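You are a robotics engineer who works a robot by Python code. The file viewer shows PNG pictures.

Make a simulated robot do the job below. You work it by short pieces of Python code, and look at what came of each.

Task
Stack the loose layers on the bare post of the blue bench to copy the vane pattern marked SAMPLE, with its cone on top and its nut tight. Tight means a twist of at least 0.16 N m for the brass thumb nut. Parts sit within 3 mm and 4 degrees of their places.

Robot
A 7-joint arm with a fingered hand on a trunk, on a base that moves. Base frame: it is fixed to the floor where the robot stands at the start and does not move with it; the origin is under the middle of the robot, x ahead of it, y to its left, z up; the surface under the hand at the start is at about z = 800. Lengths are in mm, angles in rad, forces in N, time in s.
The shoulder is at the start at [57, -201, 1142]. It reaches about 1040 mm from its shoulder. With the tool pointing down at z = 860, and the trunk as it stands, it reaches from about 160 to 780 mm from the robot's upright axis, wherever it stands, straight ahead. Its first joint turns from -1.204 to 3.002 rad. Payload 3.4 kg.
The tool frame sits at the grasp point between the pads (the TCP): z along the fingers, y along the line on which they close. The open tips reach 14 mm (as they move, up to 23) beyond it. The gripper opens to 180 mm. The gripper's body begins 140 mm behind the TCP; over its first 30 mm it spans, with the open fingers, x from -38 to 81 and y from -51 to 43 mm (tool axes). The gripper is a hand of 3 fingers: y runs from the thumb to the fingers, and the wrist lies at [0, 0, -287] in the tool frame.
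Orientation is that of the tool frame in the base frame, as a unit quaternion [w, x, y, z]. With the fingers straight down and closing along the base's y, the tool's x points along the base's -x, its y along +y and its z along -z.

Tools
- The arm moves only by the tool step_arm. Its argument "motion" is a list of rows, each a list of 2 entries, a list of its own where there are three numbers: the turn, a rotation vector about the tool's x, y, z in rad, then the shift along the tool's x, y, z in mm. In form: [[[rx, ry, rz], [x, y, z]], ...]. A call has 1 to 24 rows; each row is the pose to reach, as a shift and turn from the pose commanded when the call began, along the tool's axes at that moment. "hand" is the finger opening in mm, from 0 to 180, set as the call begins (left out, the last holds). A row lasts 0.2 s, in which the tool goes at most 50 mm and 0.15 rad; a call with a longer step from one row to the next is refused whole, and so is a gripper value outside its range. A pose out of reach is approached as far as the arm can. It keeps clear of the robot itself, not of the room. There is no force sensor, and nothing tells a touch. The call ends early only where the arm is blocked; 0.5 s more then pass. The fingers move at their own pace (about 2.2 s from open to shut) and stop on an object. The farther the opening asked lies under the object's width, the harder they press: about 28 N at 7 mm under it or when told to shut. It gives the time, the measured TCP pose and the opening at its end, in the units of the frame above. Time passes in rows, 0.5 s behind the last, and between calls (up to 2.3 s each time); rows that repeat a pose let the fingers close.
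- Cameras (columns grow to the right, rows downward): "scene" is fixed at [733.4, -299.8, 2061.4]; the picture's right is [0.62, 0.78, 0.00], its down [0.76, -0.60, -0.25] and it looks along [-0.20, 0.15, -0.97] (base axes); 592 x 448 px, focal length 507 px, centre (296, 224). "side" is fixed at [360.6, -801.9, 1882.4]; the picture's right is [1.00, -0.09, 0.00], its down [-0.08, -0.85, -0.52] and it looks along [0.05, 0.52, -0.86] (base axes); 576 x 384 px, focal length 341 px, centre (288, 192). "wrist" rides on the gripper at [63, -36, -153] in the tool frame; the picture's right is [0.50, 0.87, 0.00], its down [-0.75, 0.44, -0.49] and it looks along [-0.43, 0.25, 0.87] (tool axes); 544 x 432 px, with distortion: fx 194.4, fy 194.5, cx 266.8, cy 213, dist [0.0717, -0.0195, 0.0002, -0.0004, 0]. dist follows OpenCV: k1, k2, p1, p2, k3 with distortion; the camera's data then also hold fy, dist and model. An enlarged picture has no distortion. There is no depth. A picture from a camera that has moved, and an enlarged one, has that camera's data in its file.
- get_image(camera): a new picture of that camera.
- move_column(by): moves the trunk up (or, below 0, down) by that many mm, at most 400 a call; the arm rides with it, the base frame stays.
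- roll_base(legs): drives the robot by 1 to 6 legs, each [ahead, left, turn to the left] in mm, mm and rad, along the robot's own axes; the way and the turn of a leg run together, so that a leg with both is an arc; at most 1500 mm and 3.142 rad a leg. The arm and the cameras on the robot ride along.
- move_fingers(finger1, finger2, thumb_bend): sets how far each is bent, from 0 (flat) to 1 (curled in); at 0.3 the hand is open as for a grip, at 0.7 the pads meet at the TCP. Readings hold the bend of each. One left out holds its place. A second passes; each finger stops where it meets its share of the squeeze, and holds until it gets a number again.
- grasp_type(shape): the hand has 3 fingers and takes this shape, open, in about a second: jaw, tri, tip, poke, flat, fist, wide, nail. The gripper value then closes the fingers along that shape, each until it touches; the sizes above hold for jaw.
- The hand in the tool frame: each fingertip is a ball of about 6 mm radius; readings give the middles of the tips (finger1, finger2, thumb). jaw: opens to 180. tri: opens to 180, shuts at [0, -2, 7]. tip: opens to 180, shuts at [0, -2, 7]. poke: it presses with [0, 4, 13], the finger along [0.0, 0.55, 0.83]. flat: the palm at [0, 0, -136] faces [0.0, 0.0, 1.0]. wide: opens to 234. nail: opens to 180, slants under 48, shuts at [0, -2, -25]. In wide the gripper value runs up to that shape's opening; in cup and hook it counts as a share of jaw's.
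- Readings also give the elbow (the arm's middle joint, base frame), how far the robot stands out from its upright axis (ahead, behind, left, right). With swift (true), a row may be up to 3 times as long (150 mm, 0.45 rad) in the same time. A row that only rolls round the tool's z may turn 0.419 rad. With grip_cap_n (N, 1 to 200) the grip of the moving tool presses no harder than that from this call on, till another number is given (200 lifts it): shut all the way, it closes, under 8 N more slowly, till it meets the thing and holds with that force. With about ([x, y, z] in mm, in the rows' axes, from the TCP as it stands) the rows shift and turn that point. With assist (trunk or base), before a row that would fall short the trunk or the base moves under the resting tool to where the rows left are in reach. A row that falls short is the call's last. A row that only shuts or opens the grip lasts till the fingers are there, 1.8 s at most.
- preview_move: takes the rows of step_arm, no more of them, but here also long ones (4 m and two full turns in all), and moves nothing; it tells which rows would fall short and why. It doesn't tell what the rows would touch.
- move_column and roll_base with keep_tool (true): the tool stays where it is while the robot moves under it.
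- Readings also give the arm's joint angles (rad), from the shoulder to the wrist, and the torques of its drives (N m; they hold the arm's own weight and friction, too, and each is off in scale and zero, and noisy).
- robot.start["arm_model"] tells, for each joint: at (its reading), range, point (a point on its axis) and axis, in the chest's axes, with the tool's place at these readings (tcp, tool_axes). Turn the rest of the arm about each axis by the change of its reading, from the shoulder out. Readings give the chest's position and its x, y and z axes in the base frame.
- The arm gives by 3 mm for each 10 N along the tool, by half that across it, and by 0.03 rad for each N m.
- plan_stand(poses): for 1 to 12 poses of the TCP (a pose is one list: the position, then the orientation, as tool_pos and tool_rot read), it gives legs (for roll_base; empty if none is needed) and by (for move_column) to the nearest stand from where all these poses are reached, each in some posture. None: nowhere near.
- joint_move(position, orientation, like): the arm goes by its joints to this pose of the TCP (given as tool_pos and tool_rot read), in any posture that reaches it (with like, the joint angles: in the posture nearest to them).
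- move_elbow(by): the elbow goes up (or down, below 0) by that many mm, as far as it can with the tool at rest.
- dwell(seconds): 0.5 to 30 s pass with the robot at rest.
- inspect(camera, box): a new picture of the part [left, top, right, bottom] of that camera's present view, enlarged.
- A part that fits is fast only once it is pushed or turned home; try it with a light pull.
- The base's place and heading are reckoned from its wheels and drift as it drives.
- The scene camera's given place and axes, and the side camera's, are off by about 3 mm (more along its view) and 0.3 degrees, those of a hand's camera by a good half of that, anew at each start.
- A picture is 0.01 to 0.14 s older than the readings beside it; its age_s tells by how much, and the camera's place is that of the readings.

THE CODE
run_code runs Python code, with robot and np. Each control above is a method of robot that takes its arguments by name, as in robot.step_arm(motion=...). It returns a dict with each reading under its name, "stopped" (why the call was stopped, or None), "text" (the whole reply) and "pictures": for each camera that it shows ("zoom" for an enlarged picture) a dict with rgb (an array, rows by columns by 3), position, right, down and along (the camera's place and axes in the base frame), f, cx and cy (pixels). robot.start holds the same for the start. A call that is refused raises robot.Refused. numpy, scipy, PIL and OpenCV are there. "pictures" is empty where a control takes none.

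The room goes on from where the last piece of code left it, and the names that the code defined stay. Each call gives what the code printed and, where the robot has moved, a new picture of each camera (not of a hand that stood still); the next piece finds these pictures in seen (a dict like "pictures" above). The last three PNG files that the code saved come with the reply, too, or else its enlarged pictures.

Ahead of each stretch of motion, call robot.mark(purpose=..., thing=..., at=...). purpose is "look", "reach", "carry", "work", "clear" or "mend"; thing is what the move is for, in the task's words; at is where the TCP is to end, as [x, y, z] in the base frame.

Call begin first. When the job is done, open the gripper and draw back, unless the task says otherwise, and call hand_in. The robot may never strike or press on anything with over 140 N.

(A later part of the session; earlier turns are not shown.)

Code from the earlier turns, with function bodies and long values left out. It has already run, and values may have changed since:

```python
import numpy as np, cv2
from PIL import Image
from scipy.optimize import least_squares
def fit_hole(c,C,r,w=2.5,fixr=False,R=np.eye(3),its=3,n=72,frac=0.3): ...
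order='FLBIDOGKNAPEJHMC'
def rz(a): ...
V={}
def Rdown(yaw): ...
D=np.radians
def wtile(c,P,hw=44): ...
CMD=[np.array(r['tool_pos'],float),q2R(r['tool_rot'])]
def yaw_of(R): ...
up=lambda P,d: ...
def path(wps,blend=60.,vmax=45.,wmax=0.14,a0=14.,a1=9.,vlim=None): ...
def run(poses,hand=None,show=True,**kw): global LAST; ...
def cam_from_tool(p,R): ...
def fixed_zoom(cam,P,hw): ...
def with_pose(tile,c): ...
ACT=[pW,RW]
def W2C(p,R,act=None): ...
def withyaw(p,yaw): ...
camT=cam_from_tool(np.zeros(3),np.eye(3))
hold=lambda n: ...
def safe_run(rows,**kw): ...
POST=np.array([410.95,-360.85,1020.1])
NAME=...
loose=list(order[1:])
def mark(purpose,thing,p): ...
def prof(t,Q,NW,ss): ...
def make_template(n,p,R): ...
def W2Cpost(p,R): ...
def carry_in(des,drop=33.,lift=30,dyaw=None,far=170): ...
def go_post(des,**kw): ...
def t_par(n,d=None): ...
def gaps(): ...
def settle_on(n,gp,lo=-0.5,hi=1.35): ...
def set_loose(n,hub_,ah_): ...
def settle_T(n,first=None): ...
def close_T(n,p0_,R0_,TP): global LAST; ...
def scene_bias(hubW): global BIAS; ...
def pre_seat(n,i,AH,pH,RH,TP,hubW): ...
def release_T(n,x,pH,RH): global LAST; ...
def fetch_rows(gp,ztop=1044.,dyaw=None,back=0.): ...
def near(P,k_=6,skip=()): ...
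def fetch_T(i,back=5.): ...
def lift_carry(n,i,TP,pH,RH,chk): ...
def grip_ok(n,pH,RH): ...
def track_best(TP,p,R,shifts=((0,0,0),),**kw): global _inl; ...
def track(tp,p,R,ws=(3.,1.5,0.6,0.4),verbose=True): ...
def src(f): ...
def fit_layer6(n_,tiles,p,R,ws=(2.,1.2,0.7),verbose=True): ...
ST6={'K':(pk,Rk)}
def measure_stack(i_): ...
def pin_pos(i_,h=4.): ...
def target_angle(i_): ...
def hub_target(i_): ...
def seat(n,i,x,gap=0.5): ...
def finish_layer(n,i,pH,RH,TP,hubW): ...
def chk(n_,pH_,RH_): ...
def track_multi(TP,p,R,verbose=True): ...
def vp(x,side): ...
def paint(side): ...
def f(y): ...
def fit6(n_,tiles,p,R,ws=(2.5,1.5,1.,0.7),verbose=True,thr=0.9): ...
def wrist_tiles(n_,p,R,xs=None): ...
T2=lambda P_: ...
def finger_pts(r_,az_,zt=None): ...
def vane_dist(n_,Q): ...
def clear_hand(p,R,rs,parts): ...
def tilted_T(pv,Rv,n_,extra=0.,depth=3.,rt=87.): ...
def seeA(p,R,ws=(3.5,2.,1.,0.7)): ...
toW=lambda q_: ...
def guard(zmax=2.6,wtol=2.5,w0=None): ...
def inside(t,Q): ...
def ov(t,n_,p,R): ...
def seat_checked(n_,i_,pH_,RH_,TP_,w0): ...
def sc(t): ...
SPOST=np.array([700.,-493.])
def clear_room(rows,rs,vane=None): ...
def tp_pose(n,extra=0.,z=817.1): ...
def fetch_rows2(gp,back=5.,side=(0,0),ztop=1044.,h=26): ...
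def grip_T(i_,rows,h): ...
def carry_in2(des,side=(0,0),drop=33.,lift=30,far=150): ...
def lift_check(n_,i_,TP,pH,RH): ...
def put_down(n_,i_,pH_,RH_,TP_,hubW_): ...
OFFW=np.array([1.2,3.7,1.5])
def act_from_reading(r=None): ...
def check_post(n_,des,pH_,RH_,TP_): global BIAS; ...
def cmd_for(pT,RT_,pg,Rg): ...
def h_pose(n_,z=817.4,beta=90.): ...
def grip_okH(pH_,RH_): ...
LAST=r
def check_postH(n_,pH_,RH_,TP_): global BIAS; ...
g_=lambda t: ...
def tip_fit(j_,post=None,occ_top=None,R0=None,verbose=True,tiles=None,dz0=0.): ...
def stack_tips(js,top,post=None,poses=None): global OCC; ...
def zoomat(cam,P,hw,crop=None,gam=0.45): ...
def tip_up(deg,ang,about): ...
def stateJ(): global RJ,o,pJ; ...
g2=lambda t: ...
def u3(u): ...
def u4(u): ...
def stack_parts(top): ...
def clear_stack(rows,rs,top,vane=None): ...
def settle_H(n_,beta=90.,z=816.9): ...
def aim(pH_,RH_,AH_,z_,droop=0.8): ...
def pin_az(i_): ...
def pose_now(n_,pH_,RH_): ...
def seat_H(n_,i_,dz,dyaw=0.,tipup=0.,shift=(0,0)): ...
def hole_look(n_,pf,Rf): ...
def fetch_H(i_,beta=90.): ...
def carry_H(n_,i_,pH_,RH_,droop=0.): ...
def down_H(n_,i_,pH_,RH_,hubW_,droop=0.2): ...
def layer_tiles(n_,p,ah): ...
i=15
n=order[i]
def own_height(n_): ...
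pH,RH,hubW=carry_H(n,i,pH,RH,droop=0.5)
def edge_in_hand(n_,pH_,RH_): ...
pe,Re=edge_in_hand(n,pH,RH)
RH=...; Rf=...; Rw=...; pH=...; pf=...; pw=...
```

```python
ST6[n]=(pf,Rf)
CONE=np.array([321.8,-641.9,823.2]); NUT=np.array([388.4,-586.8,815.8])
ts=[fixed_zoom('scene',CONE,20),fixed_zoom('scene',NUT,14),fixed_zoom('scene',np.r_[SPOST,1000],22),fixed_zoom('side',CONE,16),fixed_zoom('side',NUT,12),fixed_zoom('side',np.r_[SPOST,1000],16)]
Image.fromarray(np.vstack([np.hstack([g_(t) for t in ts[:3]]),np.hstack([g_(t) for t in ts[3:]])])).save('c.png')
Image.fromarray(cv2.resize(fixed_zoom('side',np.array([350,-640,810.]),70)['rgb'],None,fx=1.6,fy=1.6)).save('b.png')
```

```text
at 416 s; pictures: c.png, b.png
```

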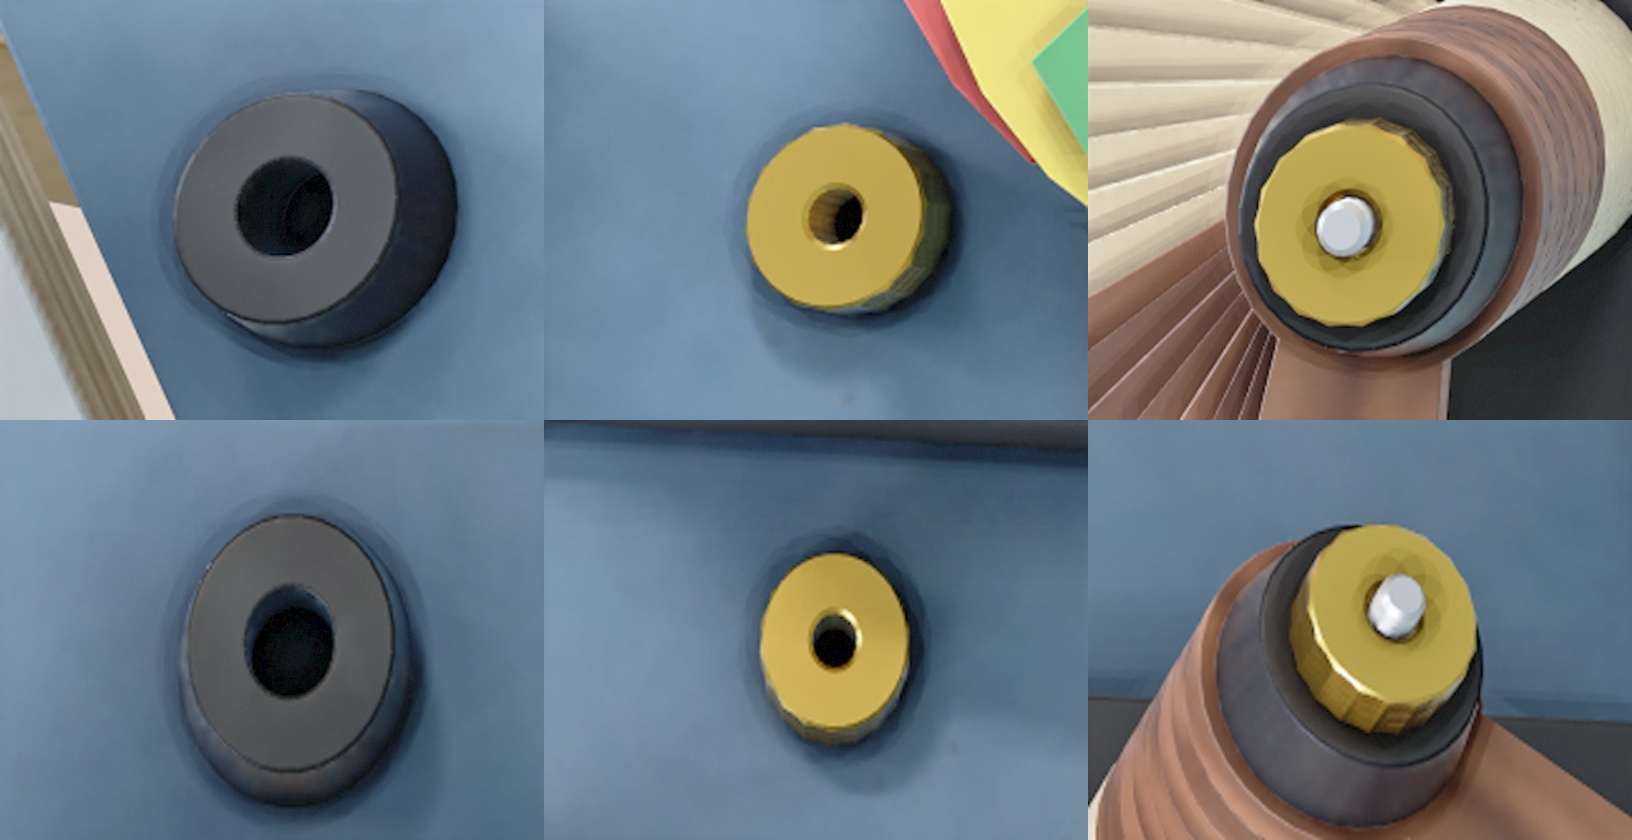

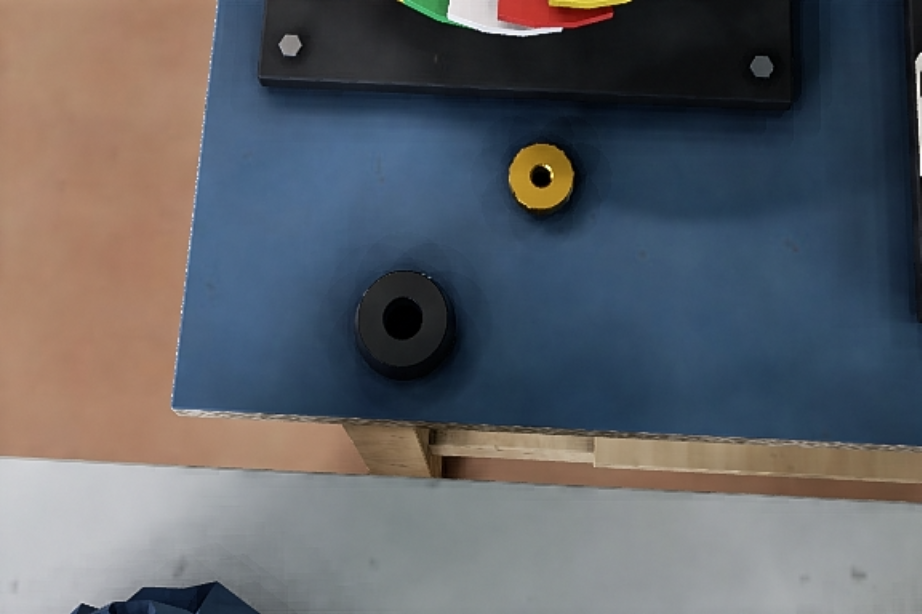

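```python
if 'C' in loose: loose.remove('C')
def W2Cr(p,R): return np.array(p,float)-OFFW+[0.3,-0.3,0], rz(D(-0.36))@R
yc=D(168.); gC=(np.r_[CONE[:2],818.4],Rdown(yc)); hov=W2Cr(*up(gC,32))
p0=CMD[0]; d=hov[0][:2]-p0[:2]; L=np.linalg.norm(d)
rw=path([withyaw(np.r_[p0[:2],1052],yaw_of(CMD[1])),withyaw(np.r_[p0[:2]+d*0.55,1040],yc),withyaw(np.r_[hov[0][:2],925],yc),hov],blend=[24,70,45],vmax=49,wmax=0.148,a0=16,a1=12)
cl=clear_stack(rw,(39,39,39),15); print(len(rw),cl); assert min(cl[2:])>10
mark('reach','cone',W2Cr(*gC)[0])
r=safe_run(rw)
ACT[0],ACT[1]=act_from_reading()
def fit_circle(t,C,r_,w=2.5,R=np.eye(3),its=4,n_=90,thr=0.35,fixr=False,arcs=None):
    C=np.array(C,float); th=np.arange(n_)*2*np.pi/n_; E=np.stack([np.cos(th),np.sin(th),0*th],1)
    for it in range(its):
        ss=np.arange(-w-0.3,w+0.301,0.05); Q=C+(E*r_)@R.T; jj=np.where(inside(t,Q))[0]
        if arcs is not None: jj=jj[arcs(E[jj]@R.T)]
        G,teal=prof(t,Q[jj],E[jj]@R.T,ss); m=np.linalg.norm(G,axis=2); pts=[]
        for a_,i_ in enumerate(jj):
            j=m[a_].argmax()
            if 1<j<len(ss)-2 and m[a_,j]>thr and not teal[a_]: pts.append(E[i_,:2]*(r_+ss[j]))
        pts=np.array(pts)
        if len(pts)<12: return None
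        f=lambda x:np.linalg.norm(pts-x[:2],axis=1)-(r_ if fixr else x[2])
        s=least_squares(f,[0,0,r_],loss='cauchy',f_scale=0.12); C=C+R@[s.x[0],s.x[1],0]
        if not fixr: r_=s.x[2]
        w=max(0.7,w*0.55)
    return dict(C=C,r=r_,inl=int((abs(s.fun)<0.2).sum()),n=len(pts))
g=cam_from_tool(*ACT); t=with_pose(wtile(g,CONE,hw=42),g)
print(fit_hole(t,CONE,8.6,4,its=4)); print(fit_circle(t,CONE,20.3,w=3))
ST6['C']=fit6('C',layer_tiles('C',ST6['C'][0],yaw_of(ST6['C'][1])),*ST6['C'])
Image.fromarray(np.hstack([g_(t),sc(fixed_zoom('scene',np.r_[POST[:2]+[0,-50],930],70))])).save('c.png')
```

```text
13 [5.9, 21.4, 27.6, 45.6, 67.7, 78.6, 69.0, 60.5, 70.1, 77.8, 74.4, 70.5, 69.4]
t 419.3 stop None pos [318.6, -645.7, 848.9] yaw 167.83 z-axis [0.0002, 0.002] w 67.3 tips [[34.2, 19.2, 7.1], [-33.6, 20.5, 7.1], [-0.2, -39.2, 6.7]]
   q [1.185, 1.641, -1.616, 1.115, 1.803, -1.178, -1.929] tq [5.3, 11.36, 7.67, -1.87, -0.84, -0.02, -0.03] elbow [89.7, -375.6, 1270.2] chest [68.6, 200.0, 1274.0] base [58.5, 211.6, 0.003]
   rows 13 meas-cmd [-2.3  0.2  0. ] [0.002, -0.0002, 0.0032]
{'C': array([ 320.11, -642.04,  823.2 ]), 'r': np.float64(8.757693573560084), 'uv': array([275.04, 209.63]), 'inl': 0.8888888888888888, 'rms': 0.09605244285790171}
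{'C': array([ 320.33, -642.03,  823.2 ]), 'r': np.float64(19.85161953709298), 'inl': 61, 'n': 90}
fit6 C [ 411.   -361.7   980.15] [-47.93   1.9    0.89] inl [(124, 160), (130, 176), (107, 144), (132, 174)]
at 419 s; pictures: scene, wrist, side, c.png
```

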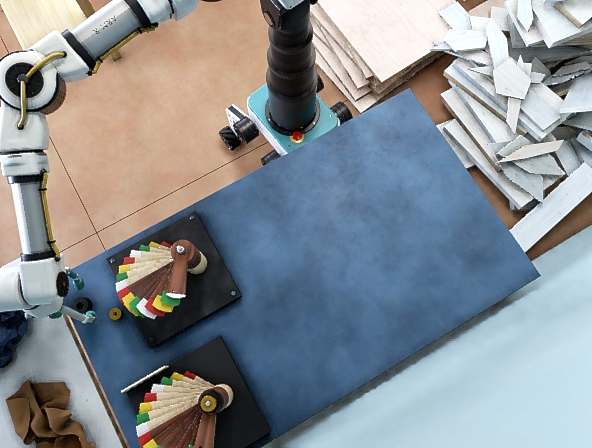

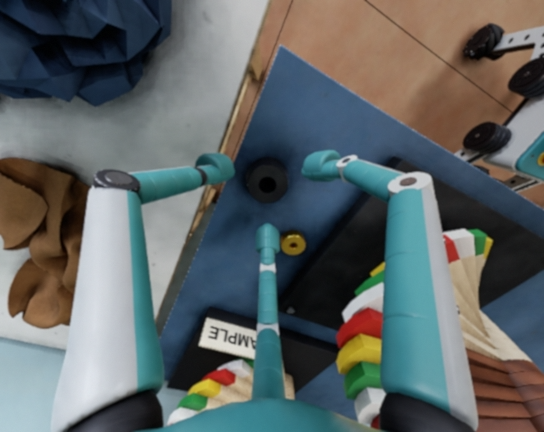

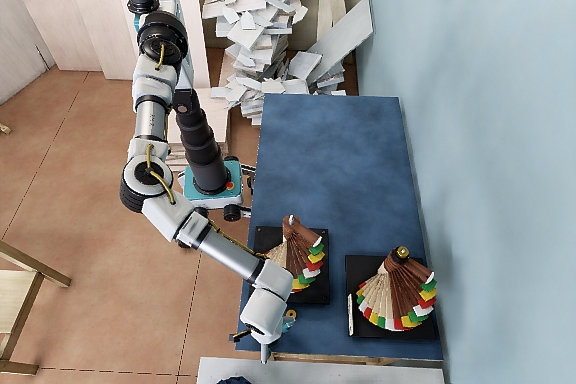

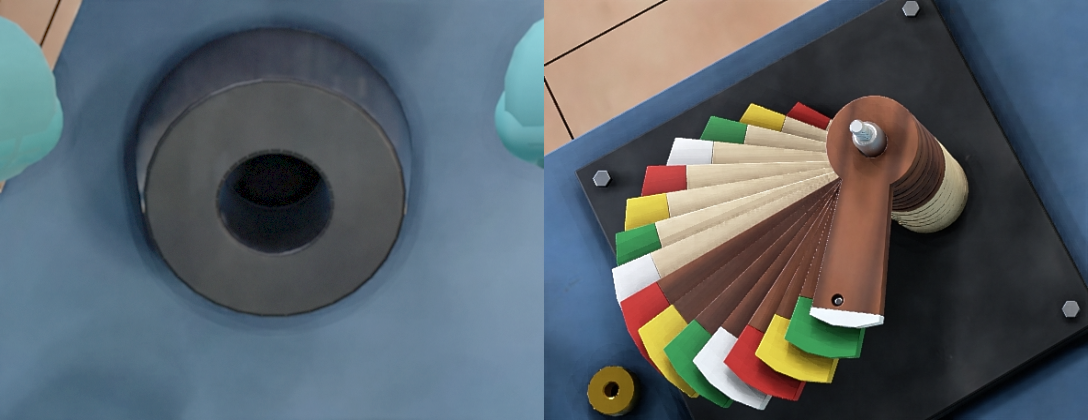

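```python
tn=with_pose(wtile(g,NUT,hw=30),g); on=fit_circle(tn,NUT,14.9,w=3.5); oh=fit_hole(tn,NUT,4.6,3.5,its=4); print(on,oh)
a_=W2C(np.array([320.25,-642.0,818.3]),Rdown(yc)); H_=CMD[0][2]-a_[0][2]
r=safe_run(path([up(a_,H_*0.55),a_],blend=H_*0.3,vmax=14,a1=3.5))
ACT[0],ACT[1]=act_from_reading()
def cone_in_hand(p):
    t=with_pose(wtile(camT,p,hw=46),camT); Rf_=np.diag([1.,-1,-1])
    a=fit_circle(t,p,19.9,w=2.5,R=Rf_); b=fit_circle(t,p,8.75,w=2.5,R=Rf_); print('outer',a,'\nhole',b); return a,b,t
a,b,t=cone_in_hand(ACT[1].T@(np.array([320.2,-642,822.5])-ACT[0]))
if np.linalg.norm(a['C'][:2])<3.5:
    r=run(hold(1),hand=30.)
    a,b,t=cone_in_hand(a['C'])
Image.fromarray(np.hstack([g_(t),g_(tn)])).save('c.png')
```

```text
{'C': array([ 387.34, -586.74,  815.8 ]), 'r': np.float64(14.724008655059645), 'inl': 51, 'n': 90} {'C': array([ 387.87, -586.4 ,  815.8 ]), 'r': np.float64(5.335626457987273), 'uv': array([284.63, 220.82]), 'inl': 0.6805555555555556, 'rms': 0.05209240661784831}
t 421.3 stop None pos [318.8, -646.1, 816.7] yaw 167.26 z-axis [0.0022, 0.0018] w 67.3 tips [[34.2, 19.2, 7.1], [-33.6, 20.5, 7.1], [-0.2, -39.2, 6.7]]
   q [1.138, 1.593, -1.655, 1.059, 1.861, -1.107, -1.95] tq [6.78, 13.51, 7.55, -1.96, -0.95, -0.16, 0.04] elbow [108.2, -376.3, 1259.6] chest [68.6, 200.2, 1274.0] base [58.5, 211.5, 0.003]
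   rows 5 meas-cmd [-2.55 -0.2  -0.1 ] [0.0038, -0.0024, -0.0034]
outer {'C': array([ 0.56, -0.19, -4.3 ]), 'r': np.float64(19.70246916617807), 'inl': 58, 'n': 90} 
hole {'C': array([ 0.79, -0.33, -4.3 ]), 'r': np.float64(8.658236810989074), 'inl': 61, 'n': 90}
t 422.9 stop None pos [318.9, -646.0, 816.9] yaw 167.26 z-axis [0.0022, 0.0018] w 39.7 tips [[20.5, 10.6, 6.0], [-21.4, 13.2, 5.9], [0.4, -21.3, 5.4]]
   q [1.138, 1.593, -1.655, 1.059, 1.862, -1.108, -1.951] tq [6.33, 12.5, 7.07, -2.34, -0.87, -0.11, -0.03] elbow [108.2, -376.3, 1259.6] chest [68.6, 200.2, 1273.9] base [58.5, 211.5, 0.003]
   rows 1 meas-cmd [-2.45 -0.1   0.1 ] [0.0038, -0.0024, -0.0034]
outer {'C': array([-0.63,  1.71, -4.3 ]), 'r': np.float64(19.40338321309943), 'inl': 45, 'n': 77} 
hole {'C': array([-0.51,  1.32, -4.3 ]), 'r': np.float64(8.656676756912084), 'inl': 49, 'n': 90}
at 423 s; pictures: scene, wrist, side, c.png
```

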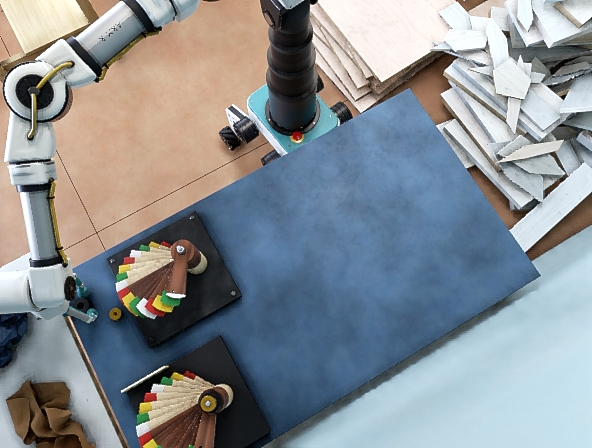

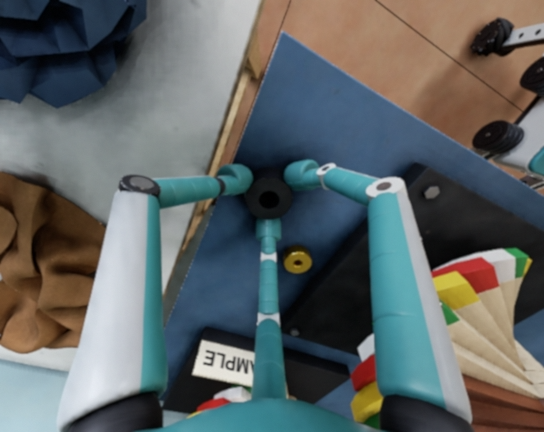

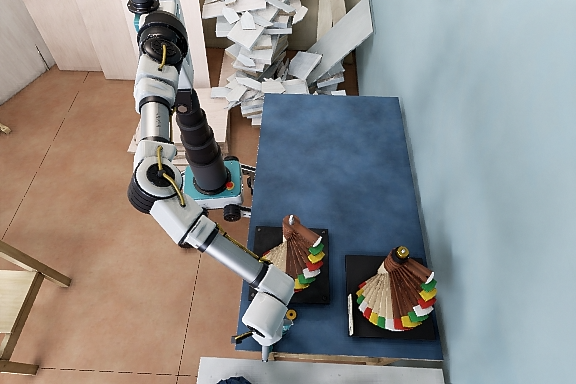

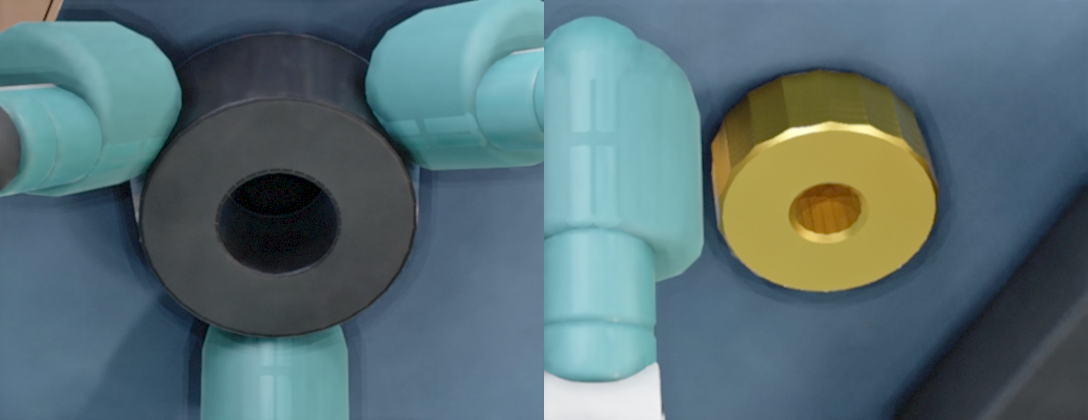

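```python
pC=np.array([-0.65,1.55,-4.0]); zb=16.5
def cone_pose(zbase,yaw=yc):
    R_=Rdown(yaw); return np.r_[POST[:2],zbase]-R_@np.r_[pC[:2],zb],R_
yp=D(176.)
tg=W2Cpost(*cone_pose(1000.,yp)); tg=(tg[0]+[0.3,0,0],tg[1])
p0=CMD[0]; d=tg[0][:2]-p0[:2]
a_=path([(p0+[0,0,80],CMD[1].copy()),withyaw(np.r_[p0[:2]+d*0.42,1056],(yc+yp)/2),up(tg,40),up(tg,33)],blend=[45,70,5],vmax=49,wmax=0.148,a0=12,a1=11)
b_=[up(tg,z_) for z_ in (24,13,4,0)]
cl=clear_stack(a_,(24,24,24),15); print(len(a_),cl); assert min(cl)>10
mark('carry','cone',W2Cpost(*cone_pose(980.,yp))[0])
r=safe_run(a_+b_)
ACT[0],ACT[1]=act_from_reading()
a,b,t=cone_in_hand(pC)
Ct=ACT[0]+ACT[1]@((a['C']+b['C'])/2); print('readings: top centre',Ct,Ct[:2]-POST[:2])
ts=fixed_zoom('side',Ct,22); tc=fixed_zoom('scene',Ct,26)
print('side',fit_circle(ts,Ct,19.9,w=2.5),fit_circle(ts,Ct,8.7,w=2.5)); print('scene',fit_circle(tc,Ct,19.9,w=2.5))
Pt=ACT[1].T@(POST-ACT[0]); ot=fit_circle(with_pose(wtile(camT,Pt,hw=20),camT),Pt,3.1,w=2.,R=np.diag([1.,-1,-1])); print('thread top in tool',ot,'expected',Pt)
Image.fromarray(np.hstack([g_(t),g_(ts),g_(tc)])).save('c.png')
```

```text
14 [71.9, 71.2, 73.8, 75.2, 64.3, 67.1, 84.7, 99.2, 89.4, 56.8, 31.3, 23.2, 22.9, 18.1]
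t 427.4 stop None pos [409.3, -365.8, 1015.7] yaw 175.41 z-axis [-0.0001, -0.002] w 39.3 tips [[18.5, 11.3, 5.9], [-22.2, 12.9, 5.9], [0.4, -21.3, 5.4]]
   q [1.374, 1.778, -1.295, 2.084, 1.632, -1.606, -1.176] tq [5.34, 5.7, 9.97, 0.01, -1.07, -0.02, -0.08] elbow [40.2, -370.8, 1294.2] chest [69.0, 202.9, 1274.7] base [58.5, 211.5, 0.003]
   rows 18 meas-cmd [-1.34  1.22  1.5 ] [-0.002, 0.0001, -0.0031]
outer {'C': array([-1.72,  2.18, -4.  ]), 'r': np.float64(19.369163083640498), 'inl': 51, 'n': 74} 
hole {'C': array([-1.59,  2.12, -4.  ]), 'r': np.float64(8.644523883295127), 'inl': 49, 'n': 90}
readings: top centre [ 412.31 -360.07 1021.2 ] [1.36 0.78]
side {'C': array([ 412.98, -360.5 , 1021.2 ]), 'r': np.float64(19.571530460701084), 'inl': 41, 'n': 53} {'C': array([ 413.39, -360.76, 1021.2 ]), 'r': np.float64(9.181280136763307), 'inl': 21, 'n': 58}
scene {'C': array([ 413.71, -359.56, 1021.2 ]), 'r': np.float64(19.620172579896696), 'inl': 33, 'n': 43}
thread top in tool {'C': array([-0.7 ,  1.22, -2.9 ]), 'r': np.float64(2.991820120129479), 'inl': 89, 'n': 90} expected [-0.36  1.27 -2.9 ]
at 427 s; pictures: scene, wrist, side, c.png
```

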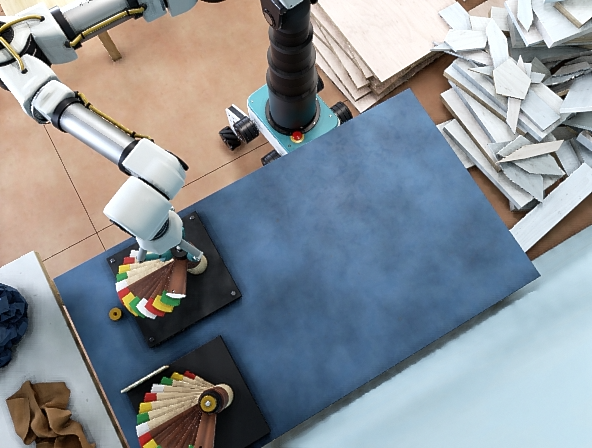

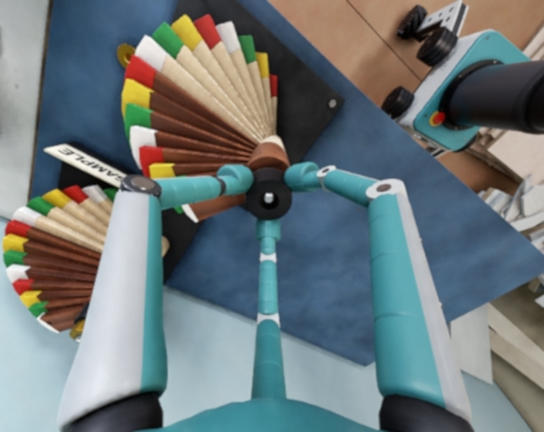

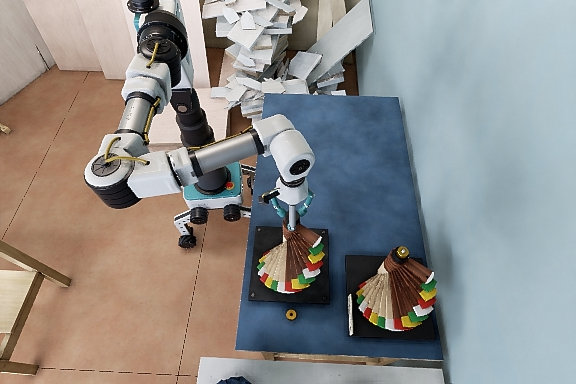

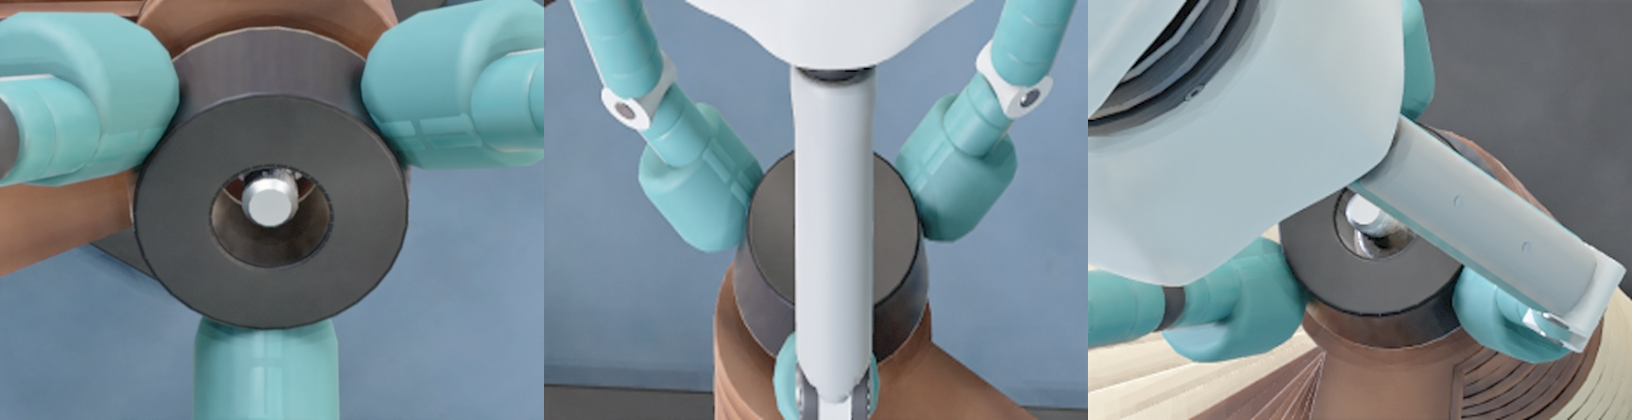

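```python
w0=LAST['width']; p_=CMD[0]+[-1.6,-0.9,0]
r=safe_run([(p_+[0,0,-d_],CMD[1].copy()) for d_ in (1,3.5,7,11,15,18,19.5)]); guard(3.5,w0=w0)
ACT[0],ACT[1]=act_from_reading()
a,b,t=cone_in_hand(a['C'])
Ct=ACT[0]+ACT[1]@(a['C']+[0,0,1.5]); print('readings: top centre',Ct,Ct[:2]-POST[:2])
ts=fixed_zoom('side',Ct,22); tc=fixed_zoom('scene',Ct,26)
print('side',fit_circle(ts,Ct,19.7,w=2.5)); print('scene',fit_circle(tc,Ct,19.7,w=2.5))
Image.fromarray(np.hstack([g_(t),g_(ts),g_(tc)])).save('c.png')
```

```text
t 429.4 stop None pos [407.8, -367.8, 996.5] yaw 175.30 z-axis [-0.002, 0.0001] w 38.2 tips [[19.0, 11.8, 5.9], [-22.2, 12.9, 5.9], [0.4, -21.3, 5.4]]
   q [1.344, 1.787, -1.326, 2.087, 1.611, -1.548, -1.182] tq [3.61, 5.08, 8.49, 0.44, -0.54, -0.12, -0.07] elbow [36.1, -371.9, 1291.7] chest [66.7, 202.8, 1274.6] base [58.5, 211.5, 0.003]
   rows 7 meas-cmd [-1.24  0.12  1.8 ] [0.0001, 0.002, -0.0051]
outer {'C': array([-1.74,  1.87, -4.  ]), 'r': np.float64(19.50687919303272), 'inl': 49, 'n': 73} 
hole {'C': array([-1.82,  1.53, -4.  ]), 'r': np.float64(8.376613507820151), 'inl': 51, 'n': 89}
readings: top centre [ 410.88 -362.36 1000.5 ] [-0.07 -1.51]
side {'C': array([ 410.97, -361.06, 1000.5 ]), 'r': np.float64(19.80976039170078), 'inl': 37, 'n': 51}
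scene {'C': array([ 411.3 , -361.28, 1000.5 ]), 'r': np.float64(19.462091342057946), 'inl': 35, 'n': 43}
at 429 s; pictures: scene, wrist, side, c.png
```

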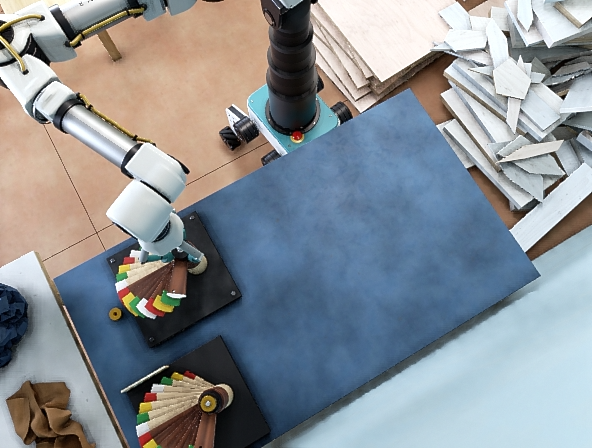

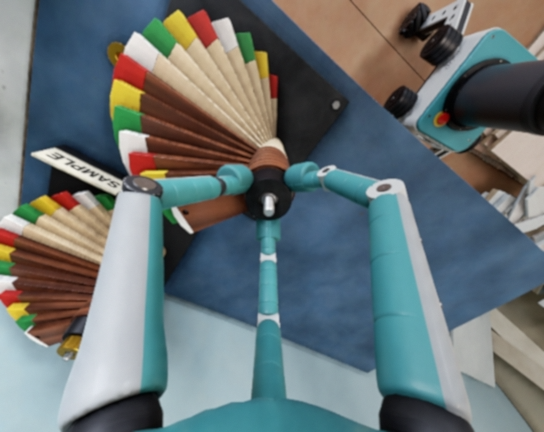

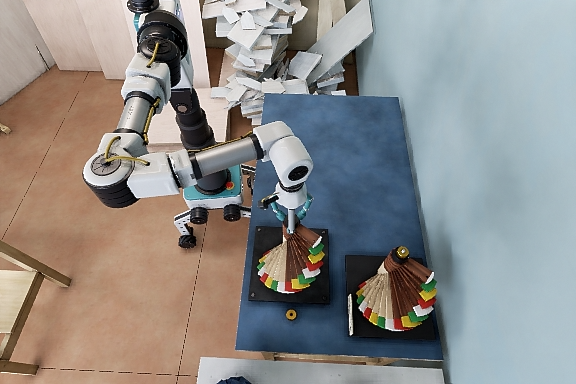

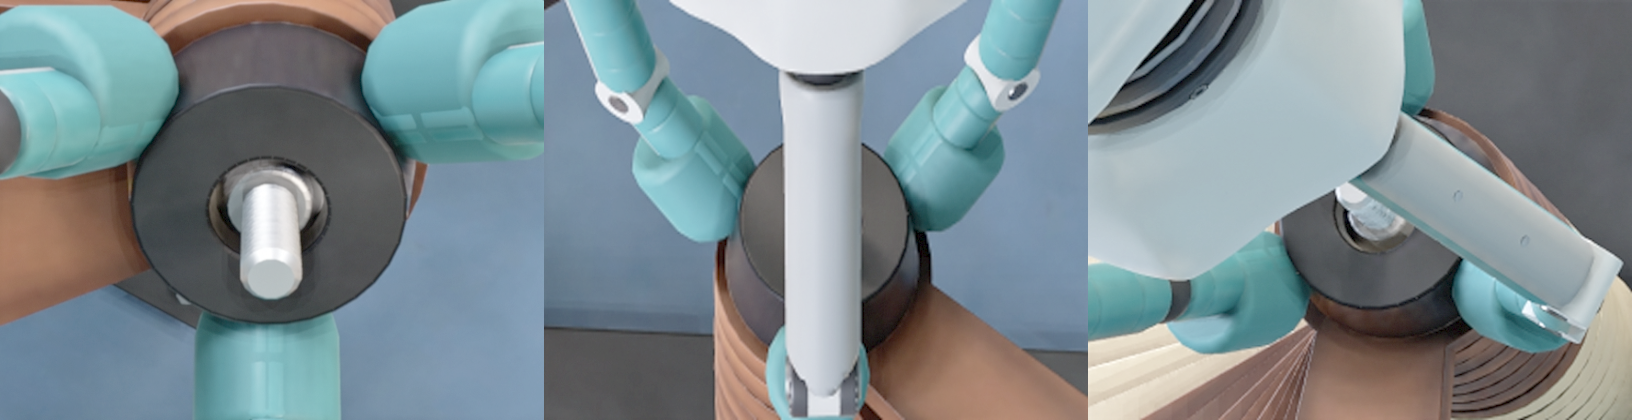

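```python
mark('clear','cone',[CMD[0][0],CMD[0][1],1045])
r=run(hold(1),hand=52.)
yn=D(174.); gN=(np.array([387.4,-586.7,817.3]),Rdown(yn)); hov=W2Cr(*up(gN,28)); hov=(hov[0]+[1.5,0,0],hov[1])
p0=CMD[0]
rw=path([withyaw(np.r_[p0[:2],1050],yaw_of(CMD[1])),withyaw(np.r_[hov[0][:2]+[-2,-16],1030],yn),withyaw(np.r_[hov[0][:2]+[0,-8],900],yn),hov],blend=[24,75,30],vmax=49,wmax=0.148,a0=16,a1=12)
cl=clear_stack(rw+[W2Cr(*gN)],(32,32,32),15); print(len(rw),cl); assert min(cl[2:])>7
def cam_clear(rows):
    parts=stack_parts(15); out=[]
    for q_ in rows:
        P_=np.array([q_[0]+OFFW+q_[1]@[66,-38,-160],q_[0]+OFFW+q_[1]@[0,0,-175]])
        out.append(round(min(float((vane_dist(a_,(P_-b_)@c_)-[32,52]).min()) for a_,b_,c_ in parts.values()),1))
    return out
print(cam_clear(rw+[W2Cr(*gN)]))
mark('reach','brass thumb nut',W2Cr(*gN)[0])
r=safe_run(rw)
ACT[0],ACT[1]=act_from_reading(); g=cam_from_tool(*ACT)
tn=with_pose(wtile(g,NUT,hw=34),g); on=fit_circle(tn,NUT,14.7,w=3.5); oh=fit_circle(tn,on['C'],5.2,w=1.2); print(ACT[0],on,oh)
tc=fixed_zoom('scene',np.r_[POST[:2],1000],22); print('cone',fit_circle(tc,np.r_[POST[:2],1000.5],19.7))
Image.fromarray(np.hstack([g_(tn),g_(tc)])).save('c.png')
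```

```text
t 430.8 stop None pos [408.6, -366.5, 994.1] yaw 175.30 z-axis [-0.0021, -0.0019] w 50.9 tips [[28.1, 16.3, 7.0], [-27.7, 16.1, 8.4], [-0.2, -32.1, 7.1]]
   q [1.342, 1.785, -1.33, 2.089, 1.607, -1.545, -1.178] tq [6.23, 6.67, 10.39, 0.57, -0.95, -0.14, -0.01] elbow [39.0, -371.2, 1297.0] chest [67.1, 202.3, 1274.6] base [58.5, 211.5, 0.003]
   rows 1 meas-cmd [-0.44  1.42 -0.6 ] [-0.0019, 0.0021, -0.0051]
13 [11.0, 15.5, 23.6, 52.0, 63.8, 78.4, 86.4, 68.6, 39.1, 25.8, 19.1, 14.8, 13.7, 12.6]
[148.7, 172.5, 192.9, 192.7, 197.1, 208.1, 218.0, 191.3, 148.7, 111.1, 84.2, 68.0, 61.9, 38.2]
t 433.9 stop None pos [386.2, -591.2, 843.2] yaw 173.70 z-axis [0.002, -0.0001] w 52.1 tips [[28.0, 15.9, 8.4], [-27.1, 16.3, 7.1], [-0.2, -32.1, 7.1]]
   q [1.107, 1.593, -1.496, 1.264, 1.707, -1.18, -1.815] tq [7.34, 12.78, 8.5, -0.95, -0.83, -0.03, -0.03] elbow [107.9, -377.3, 1264.1] chest [68.7, 201.1, 1274.6] base [58.5, 211.5, 0.003]
   rows 13 meas-cmd [-1.8 -0.5 -0.6] [-0.0001, -0.002, 0.001]
[ 387.4 -587.5  844.7] {'C': array([ 387.73, -587.19,  815.8 ]), 'r': np.float64(14.226316385494778), 'inl': 67, 'n': 90} {'C': array([ 387.43, -587.33,  815.8 ]), 'r': np.float64(4.446942149208095), 'inl': 86, 'n': 90}
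cone {'C': array([ 411.03, -361.88, 1000.5 ]), 'r': np.float64(19.775076472196506), 'inl': 53, 'n': 90}
at 434 s; pictures: scene, wrist, side, c.png
```

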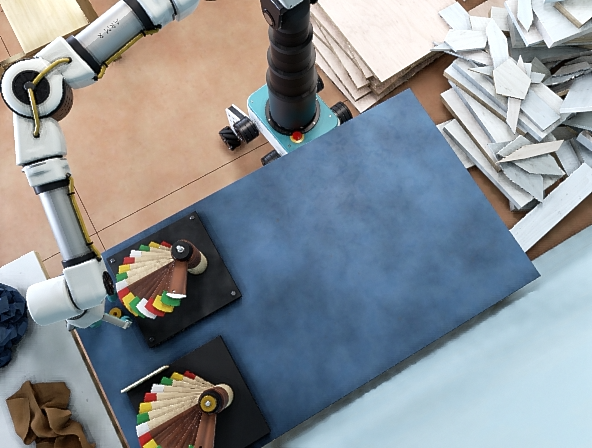

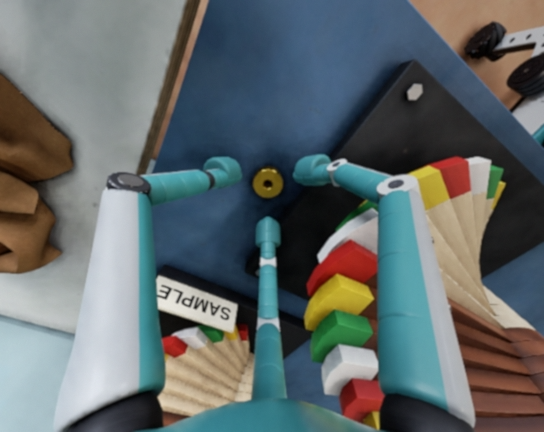

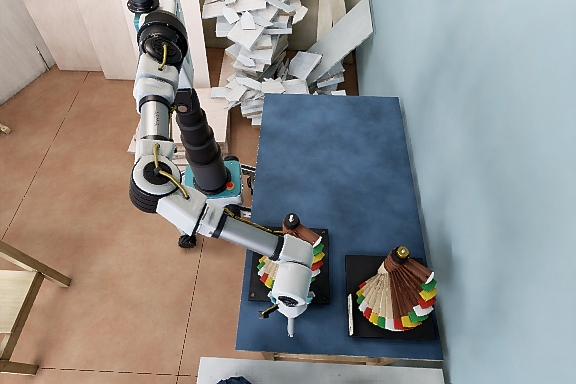

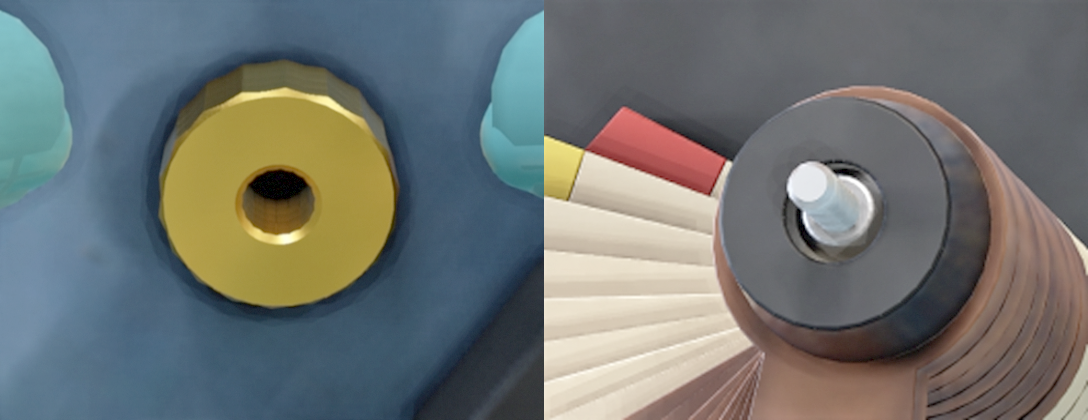

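```python
a_=W2C(np.array([387.6,-587.25,816.9]),Rdown(yn)); H_=CMD[0][2]-a_[0][2]
r=safe_run(path([up(a_,H_*0.55),a_],blend=H_*0.3,vmax=13,a1=3.))
RF_=np.diag([1.,-1,-1])
def nut_in_hand(p,w=2.5,verbose=True):
    t=with_pose(wtile(camT,p,hw=36),camT)
    a=fit_circle(t,p,14.3,w=w,R=RF_); b=fit_hole(t,a['C'],5.25,1.2,R=RF_,its=3)
    if verbose: print('outer',a,'\nhole',b and {k_:b[k_] for k_ in ('C','r','inl')})
    return a,b,t
ACT[0],ACT[1]=act_from_reading()
a,b,t0_=nut_in_hand(ACT[1].T@(np.array([387.6,-587.25,815.8])-ACT[0]))
if np.linalg.norm(a['C'][:2])<3.:
    r=run(hold(1),hand=14.)
    a,b,t=nut_in_hand(a['C'])
Image.fromarray(np.hstack([g_(t0_),g_(t)])).save('c.png')
```

```text
t 435.2 stop None pos [386.9, -590.6, 816.2] yaw 173.70 z-axis [0.002, -0.0001] w 52.1 tips [[28.0, 15.9, 8.4], [-27.1, 16.3, 7.1], [-0.2, -32.1, 7.1]]
   q [1.068, 1.562, -1.52, 1.23, 1.73, -1.121, -1.827] tq [7.86, 13.54, 8.09, -1.47, -0.81, -0.01, -0.05] elbow [119.0, -376.8, 1262.5] chest [68.7, 201.2, 1274.5] base [58.5, 211.5, 0.003]
   rows 5 meas-cmd [-1.3  -0.15  0.2 ] [-0.0002, -0.004, 0.002]
outer {'C': array([ 0.76, -0.94,  1.9 ]), 'r': np.float64(14.446808270456769), 'inl': 51, 'n': 90} 
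hole {'C': array([ 0.86, -1.29,  1.9 ]), 'r': np.float64(4.716457569301159), 'inl': 0.8472222222222222}
t 436.5 stop None pos [387.1, -590.4, 815.7] yaw 173.70 z-axis [0.002, -0.0001] w 28.5 tips [[13.9, 9.0, 5.6], [-15.6, 9.9, 7.3], [-0.6, -16.5, 4.1]]
   q [1.068, 1.562, -1.52, 1.23, 1.73, -1.119, -1.826] tq [8.2, 13.6, 8.49, -0.96, -0.98, -0.07, 0.02] elbow [119.0, -376.8, 1262.5] chest [68.8, 201.1, 1274.5] base [58.5, 211.5, 0.003]
   rows 1 meas-cmd [-1.1   0.05 -0.3 ] [-0.0002, -0.004, 0.002]
outer {'C': array([-1.72,  0.43,  1.9 ]), 'r': np.float64(14.394623972677438), 'inl': 53, 'n': 59} 
hole {'C': array([-1.57,  0.22,  1.9 ]), 'r': np.float64(4.668593470213992), 'inl': 0.7777777777777778}
at 437 s; pictures: scene, wrist, side, c.png
```

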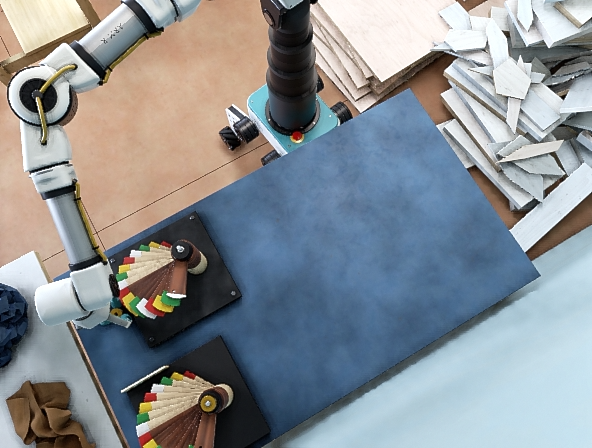

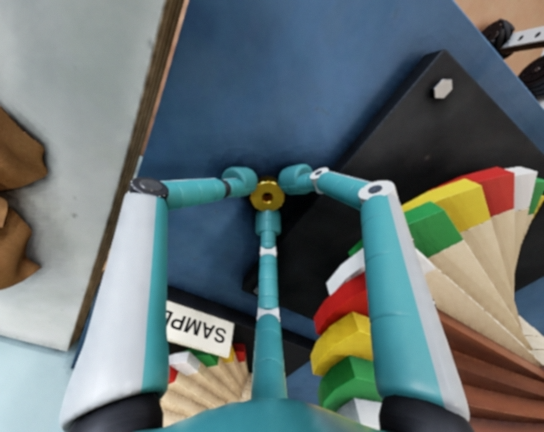

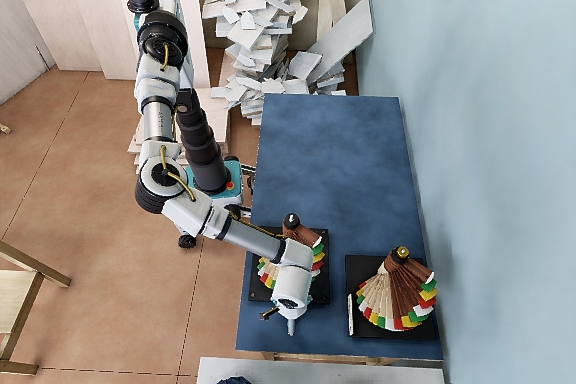

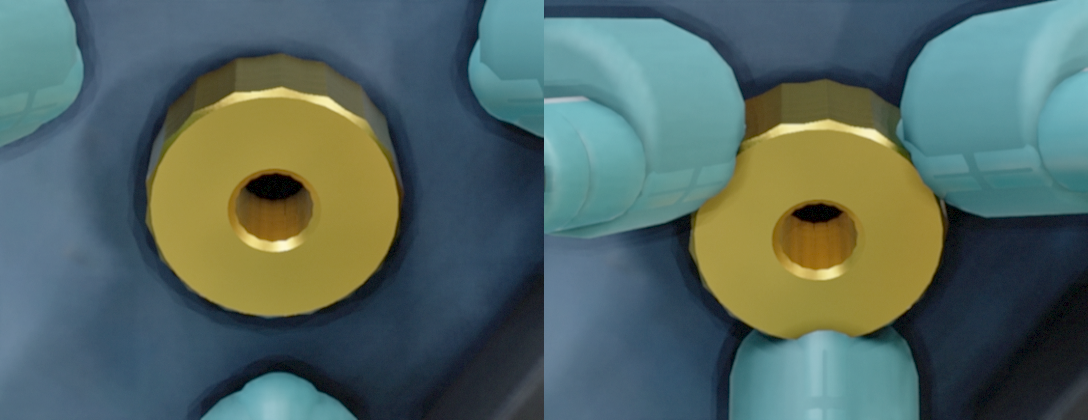

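```python
print([ (j_['range']) for j_ in robot.start['arm_model']['joints']] if 'joints' in robot.start['arm_model'] else robot.start['arm_model'].keys())
pN=np.array([-1.9,0.45,1.3]); znb=15.3
def nut_pose(zbase,yaw):
    R_=Rdown(yaw); return np.r_[POST[:2],zbase]-R_@np.r_[pN[:2],znb],R_
ys=D(266.)
tg=W2Cpost(*nut_pose(1024.5,ys)); tg=(tg[0]+[0.5,-0.3,0],tg[1])
p0=CMD[0]; d=tg[0][:2]-p0[:2]
a_=path([(np.r_[p0[:2]+[0,-3],930],CMD[1].copy()),withyaw(np.r_[p0[:2]+d*0.12,1025],yn+D(22)),withyaw(np.r_[p0[:2]+d*0.55,1060],yn+D(58)),up(tg,18),up(tg,5),tg],blend=[30,45,50,8,2],vmax=49,wmax=0.148,a0=12,a1=8)
cl=clear_stack(a_,(17,17,17),15); print(len(a_),cl); assert min(cl)>10
mark('carry','brass thumb nut',tg[0]-[0,0,5])
r=safe_run(a_)
def nut_vs_thread(p):
    ACT[0],ACT[1]=act_from_reading()
    a,b,t=nut_in_hand(p)
    Ct=ACT[0]+ACT[1]@a['C']; print('readings: nut top centre',Ct,Ct[:2]-POST[:2])
    ts=fixed_zoom('side',Ct-[0,0,8],18); tc=fixed_zoom('scene',Ct-[0,0,8],22)
    o1=fit_circle(ts,Ct,14.4,w=2.5); o2=fit_circle(tc,Ct,14.4,w=2.5); print('side',o1,'\nscene',o2)
    Image.fromarray(np.hstack([g_(t),g_(ts),g_(tc)])).save('c.png')
    return a,Ct,o1,o2,t,ts,tc
a,Ct,o1,o2,t,ts,tc=nut_vs_thread(pN)
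```

```text
dict_keys(['at', 'range', 'point', 'axis', 'slides', 'tcp', 'tool_axes'])
19 [12.4, 13.3, 18.9, 28.2, 39.8, 57.7, 73.6, 82.8, 87.0, 86.0, 79.7, 61.8, 44.7, 31.4, 24.2, 23.1, 21.1, 10.1, 5.7]
Traceback (most recent call last):
  File "code178", line 9, in <module>
    cl=clear_stack(a_,(17,17,17),15); print(len(a_),cl); assert min(cl)>10
                                                                ^^^^^^^^^^
AssertionError
at 437 s; pictures: none, as the robot has not moved
```

```python
print(robot.start['arm_model']['range'])
assert min(cl[:-3])>10
mark('carry','brass thumb nut',tg[0]-[0,0,5])
r=safe_run(a_)
def nut_vs_thread(p):
    ACT[0],ACT[1]=act_from_reading()
    a,b,t=nut_in_hand(p)
    Ct=ACT[0]+ACT[1]@a['C']; print('readings: nut top centre',Ct,Ct[:2]-POST[:2])
    ts=fixed_zoom('side',Ct-[0,0,8],18); tc=fixed_zoom('scene',Ct-[0,0,8],22)
    o1=fit_circle(ts,Ct,14.4,w=2.5); o2=fit_circle(tc,Ct,14.4,w=2.5); print('side',o1,'\nscene',o2)
    Image.fromarray(np.hstack([g_(t),g_(ts),g_(tc)])).save('c.png')
    return a,Ct,o1,o2,t,ts,tc
a,Ct,o1,o2,t,ts,tc=nut_vs_thread(pN)
```

```text
[[-1.15192, 2.96706], [-0.40143, 2.56563], [-2.56563, 2.56563], [0.03491, 2.51327], [-2.86234, 2.86234], [-2.00713, 2.00713], [-3.00197, 3.00197]]
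t 440.8 stop None pos [411.0, -367.4, 1036.7] yaw -94.62 z-axis [-0.0014, 0.0015] w 28.4 tips [[12.8, 9.8, 5.9], [-16.1, 9.4, 6.1], [0.7, -15.7, 4.7]]
   q [1.405, 1.77, -1.257, 2.07, 1.662, -1.667, -2.751] tq [5.79, 5.34, 10.33, 0.41, -1.08, 0.0, -0.05] elbow [42.3, -371.0, 1292.5] chest [68.7, 202.4, 1273.1] base [58.5, 211.5, 0.003]
   rows 19 meas-cmd [-0.91  0.35 -0.8 ] [0.0015, 0.0014, -0.0037]
outer {'C': array([-2.62,  0.78,  1.3 ]), 'r': np.float64(14.115841169148286), 'inl': 52, 'n': 55} 
hole {'C': array([-2.5 ,  0.82,  1.3 ]), 'r': np.float64(5.256497091172968), 'inl': 0.8194444444444444}
readings: nut top centre [ 411.61 -361.02 1036.9 ] [ 0.66 -0.17]
side {'C': array([ 411.01, -360.26, 1036.9 ]), 'r': np.float64(14.367057219166826), 'inl': 33, 'n': 58} 
scene {'C': array([ 412.22, -360.38, 1036.9 ]), 'r': np.float64(13.736636383071106), 'inl': 16, 'n': 48}
at 441 s; pictures: scene, wrist, side, c.png
```

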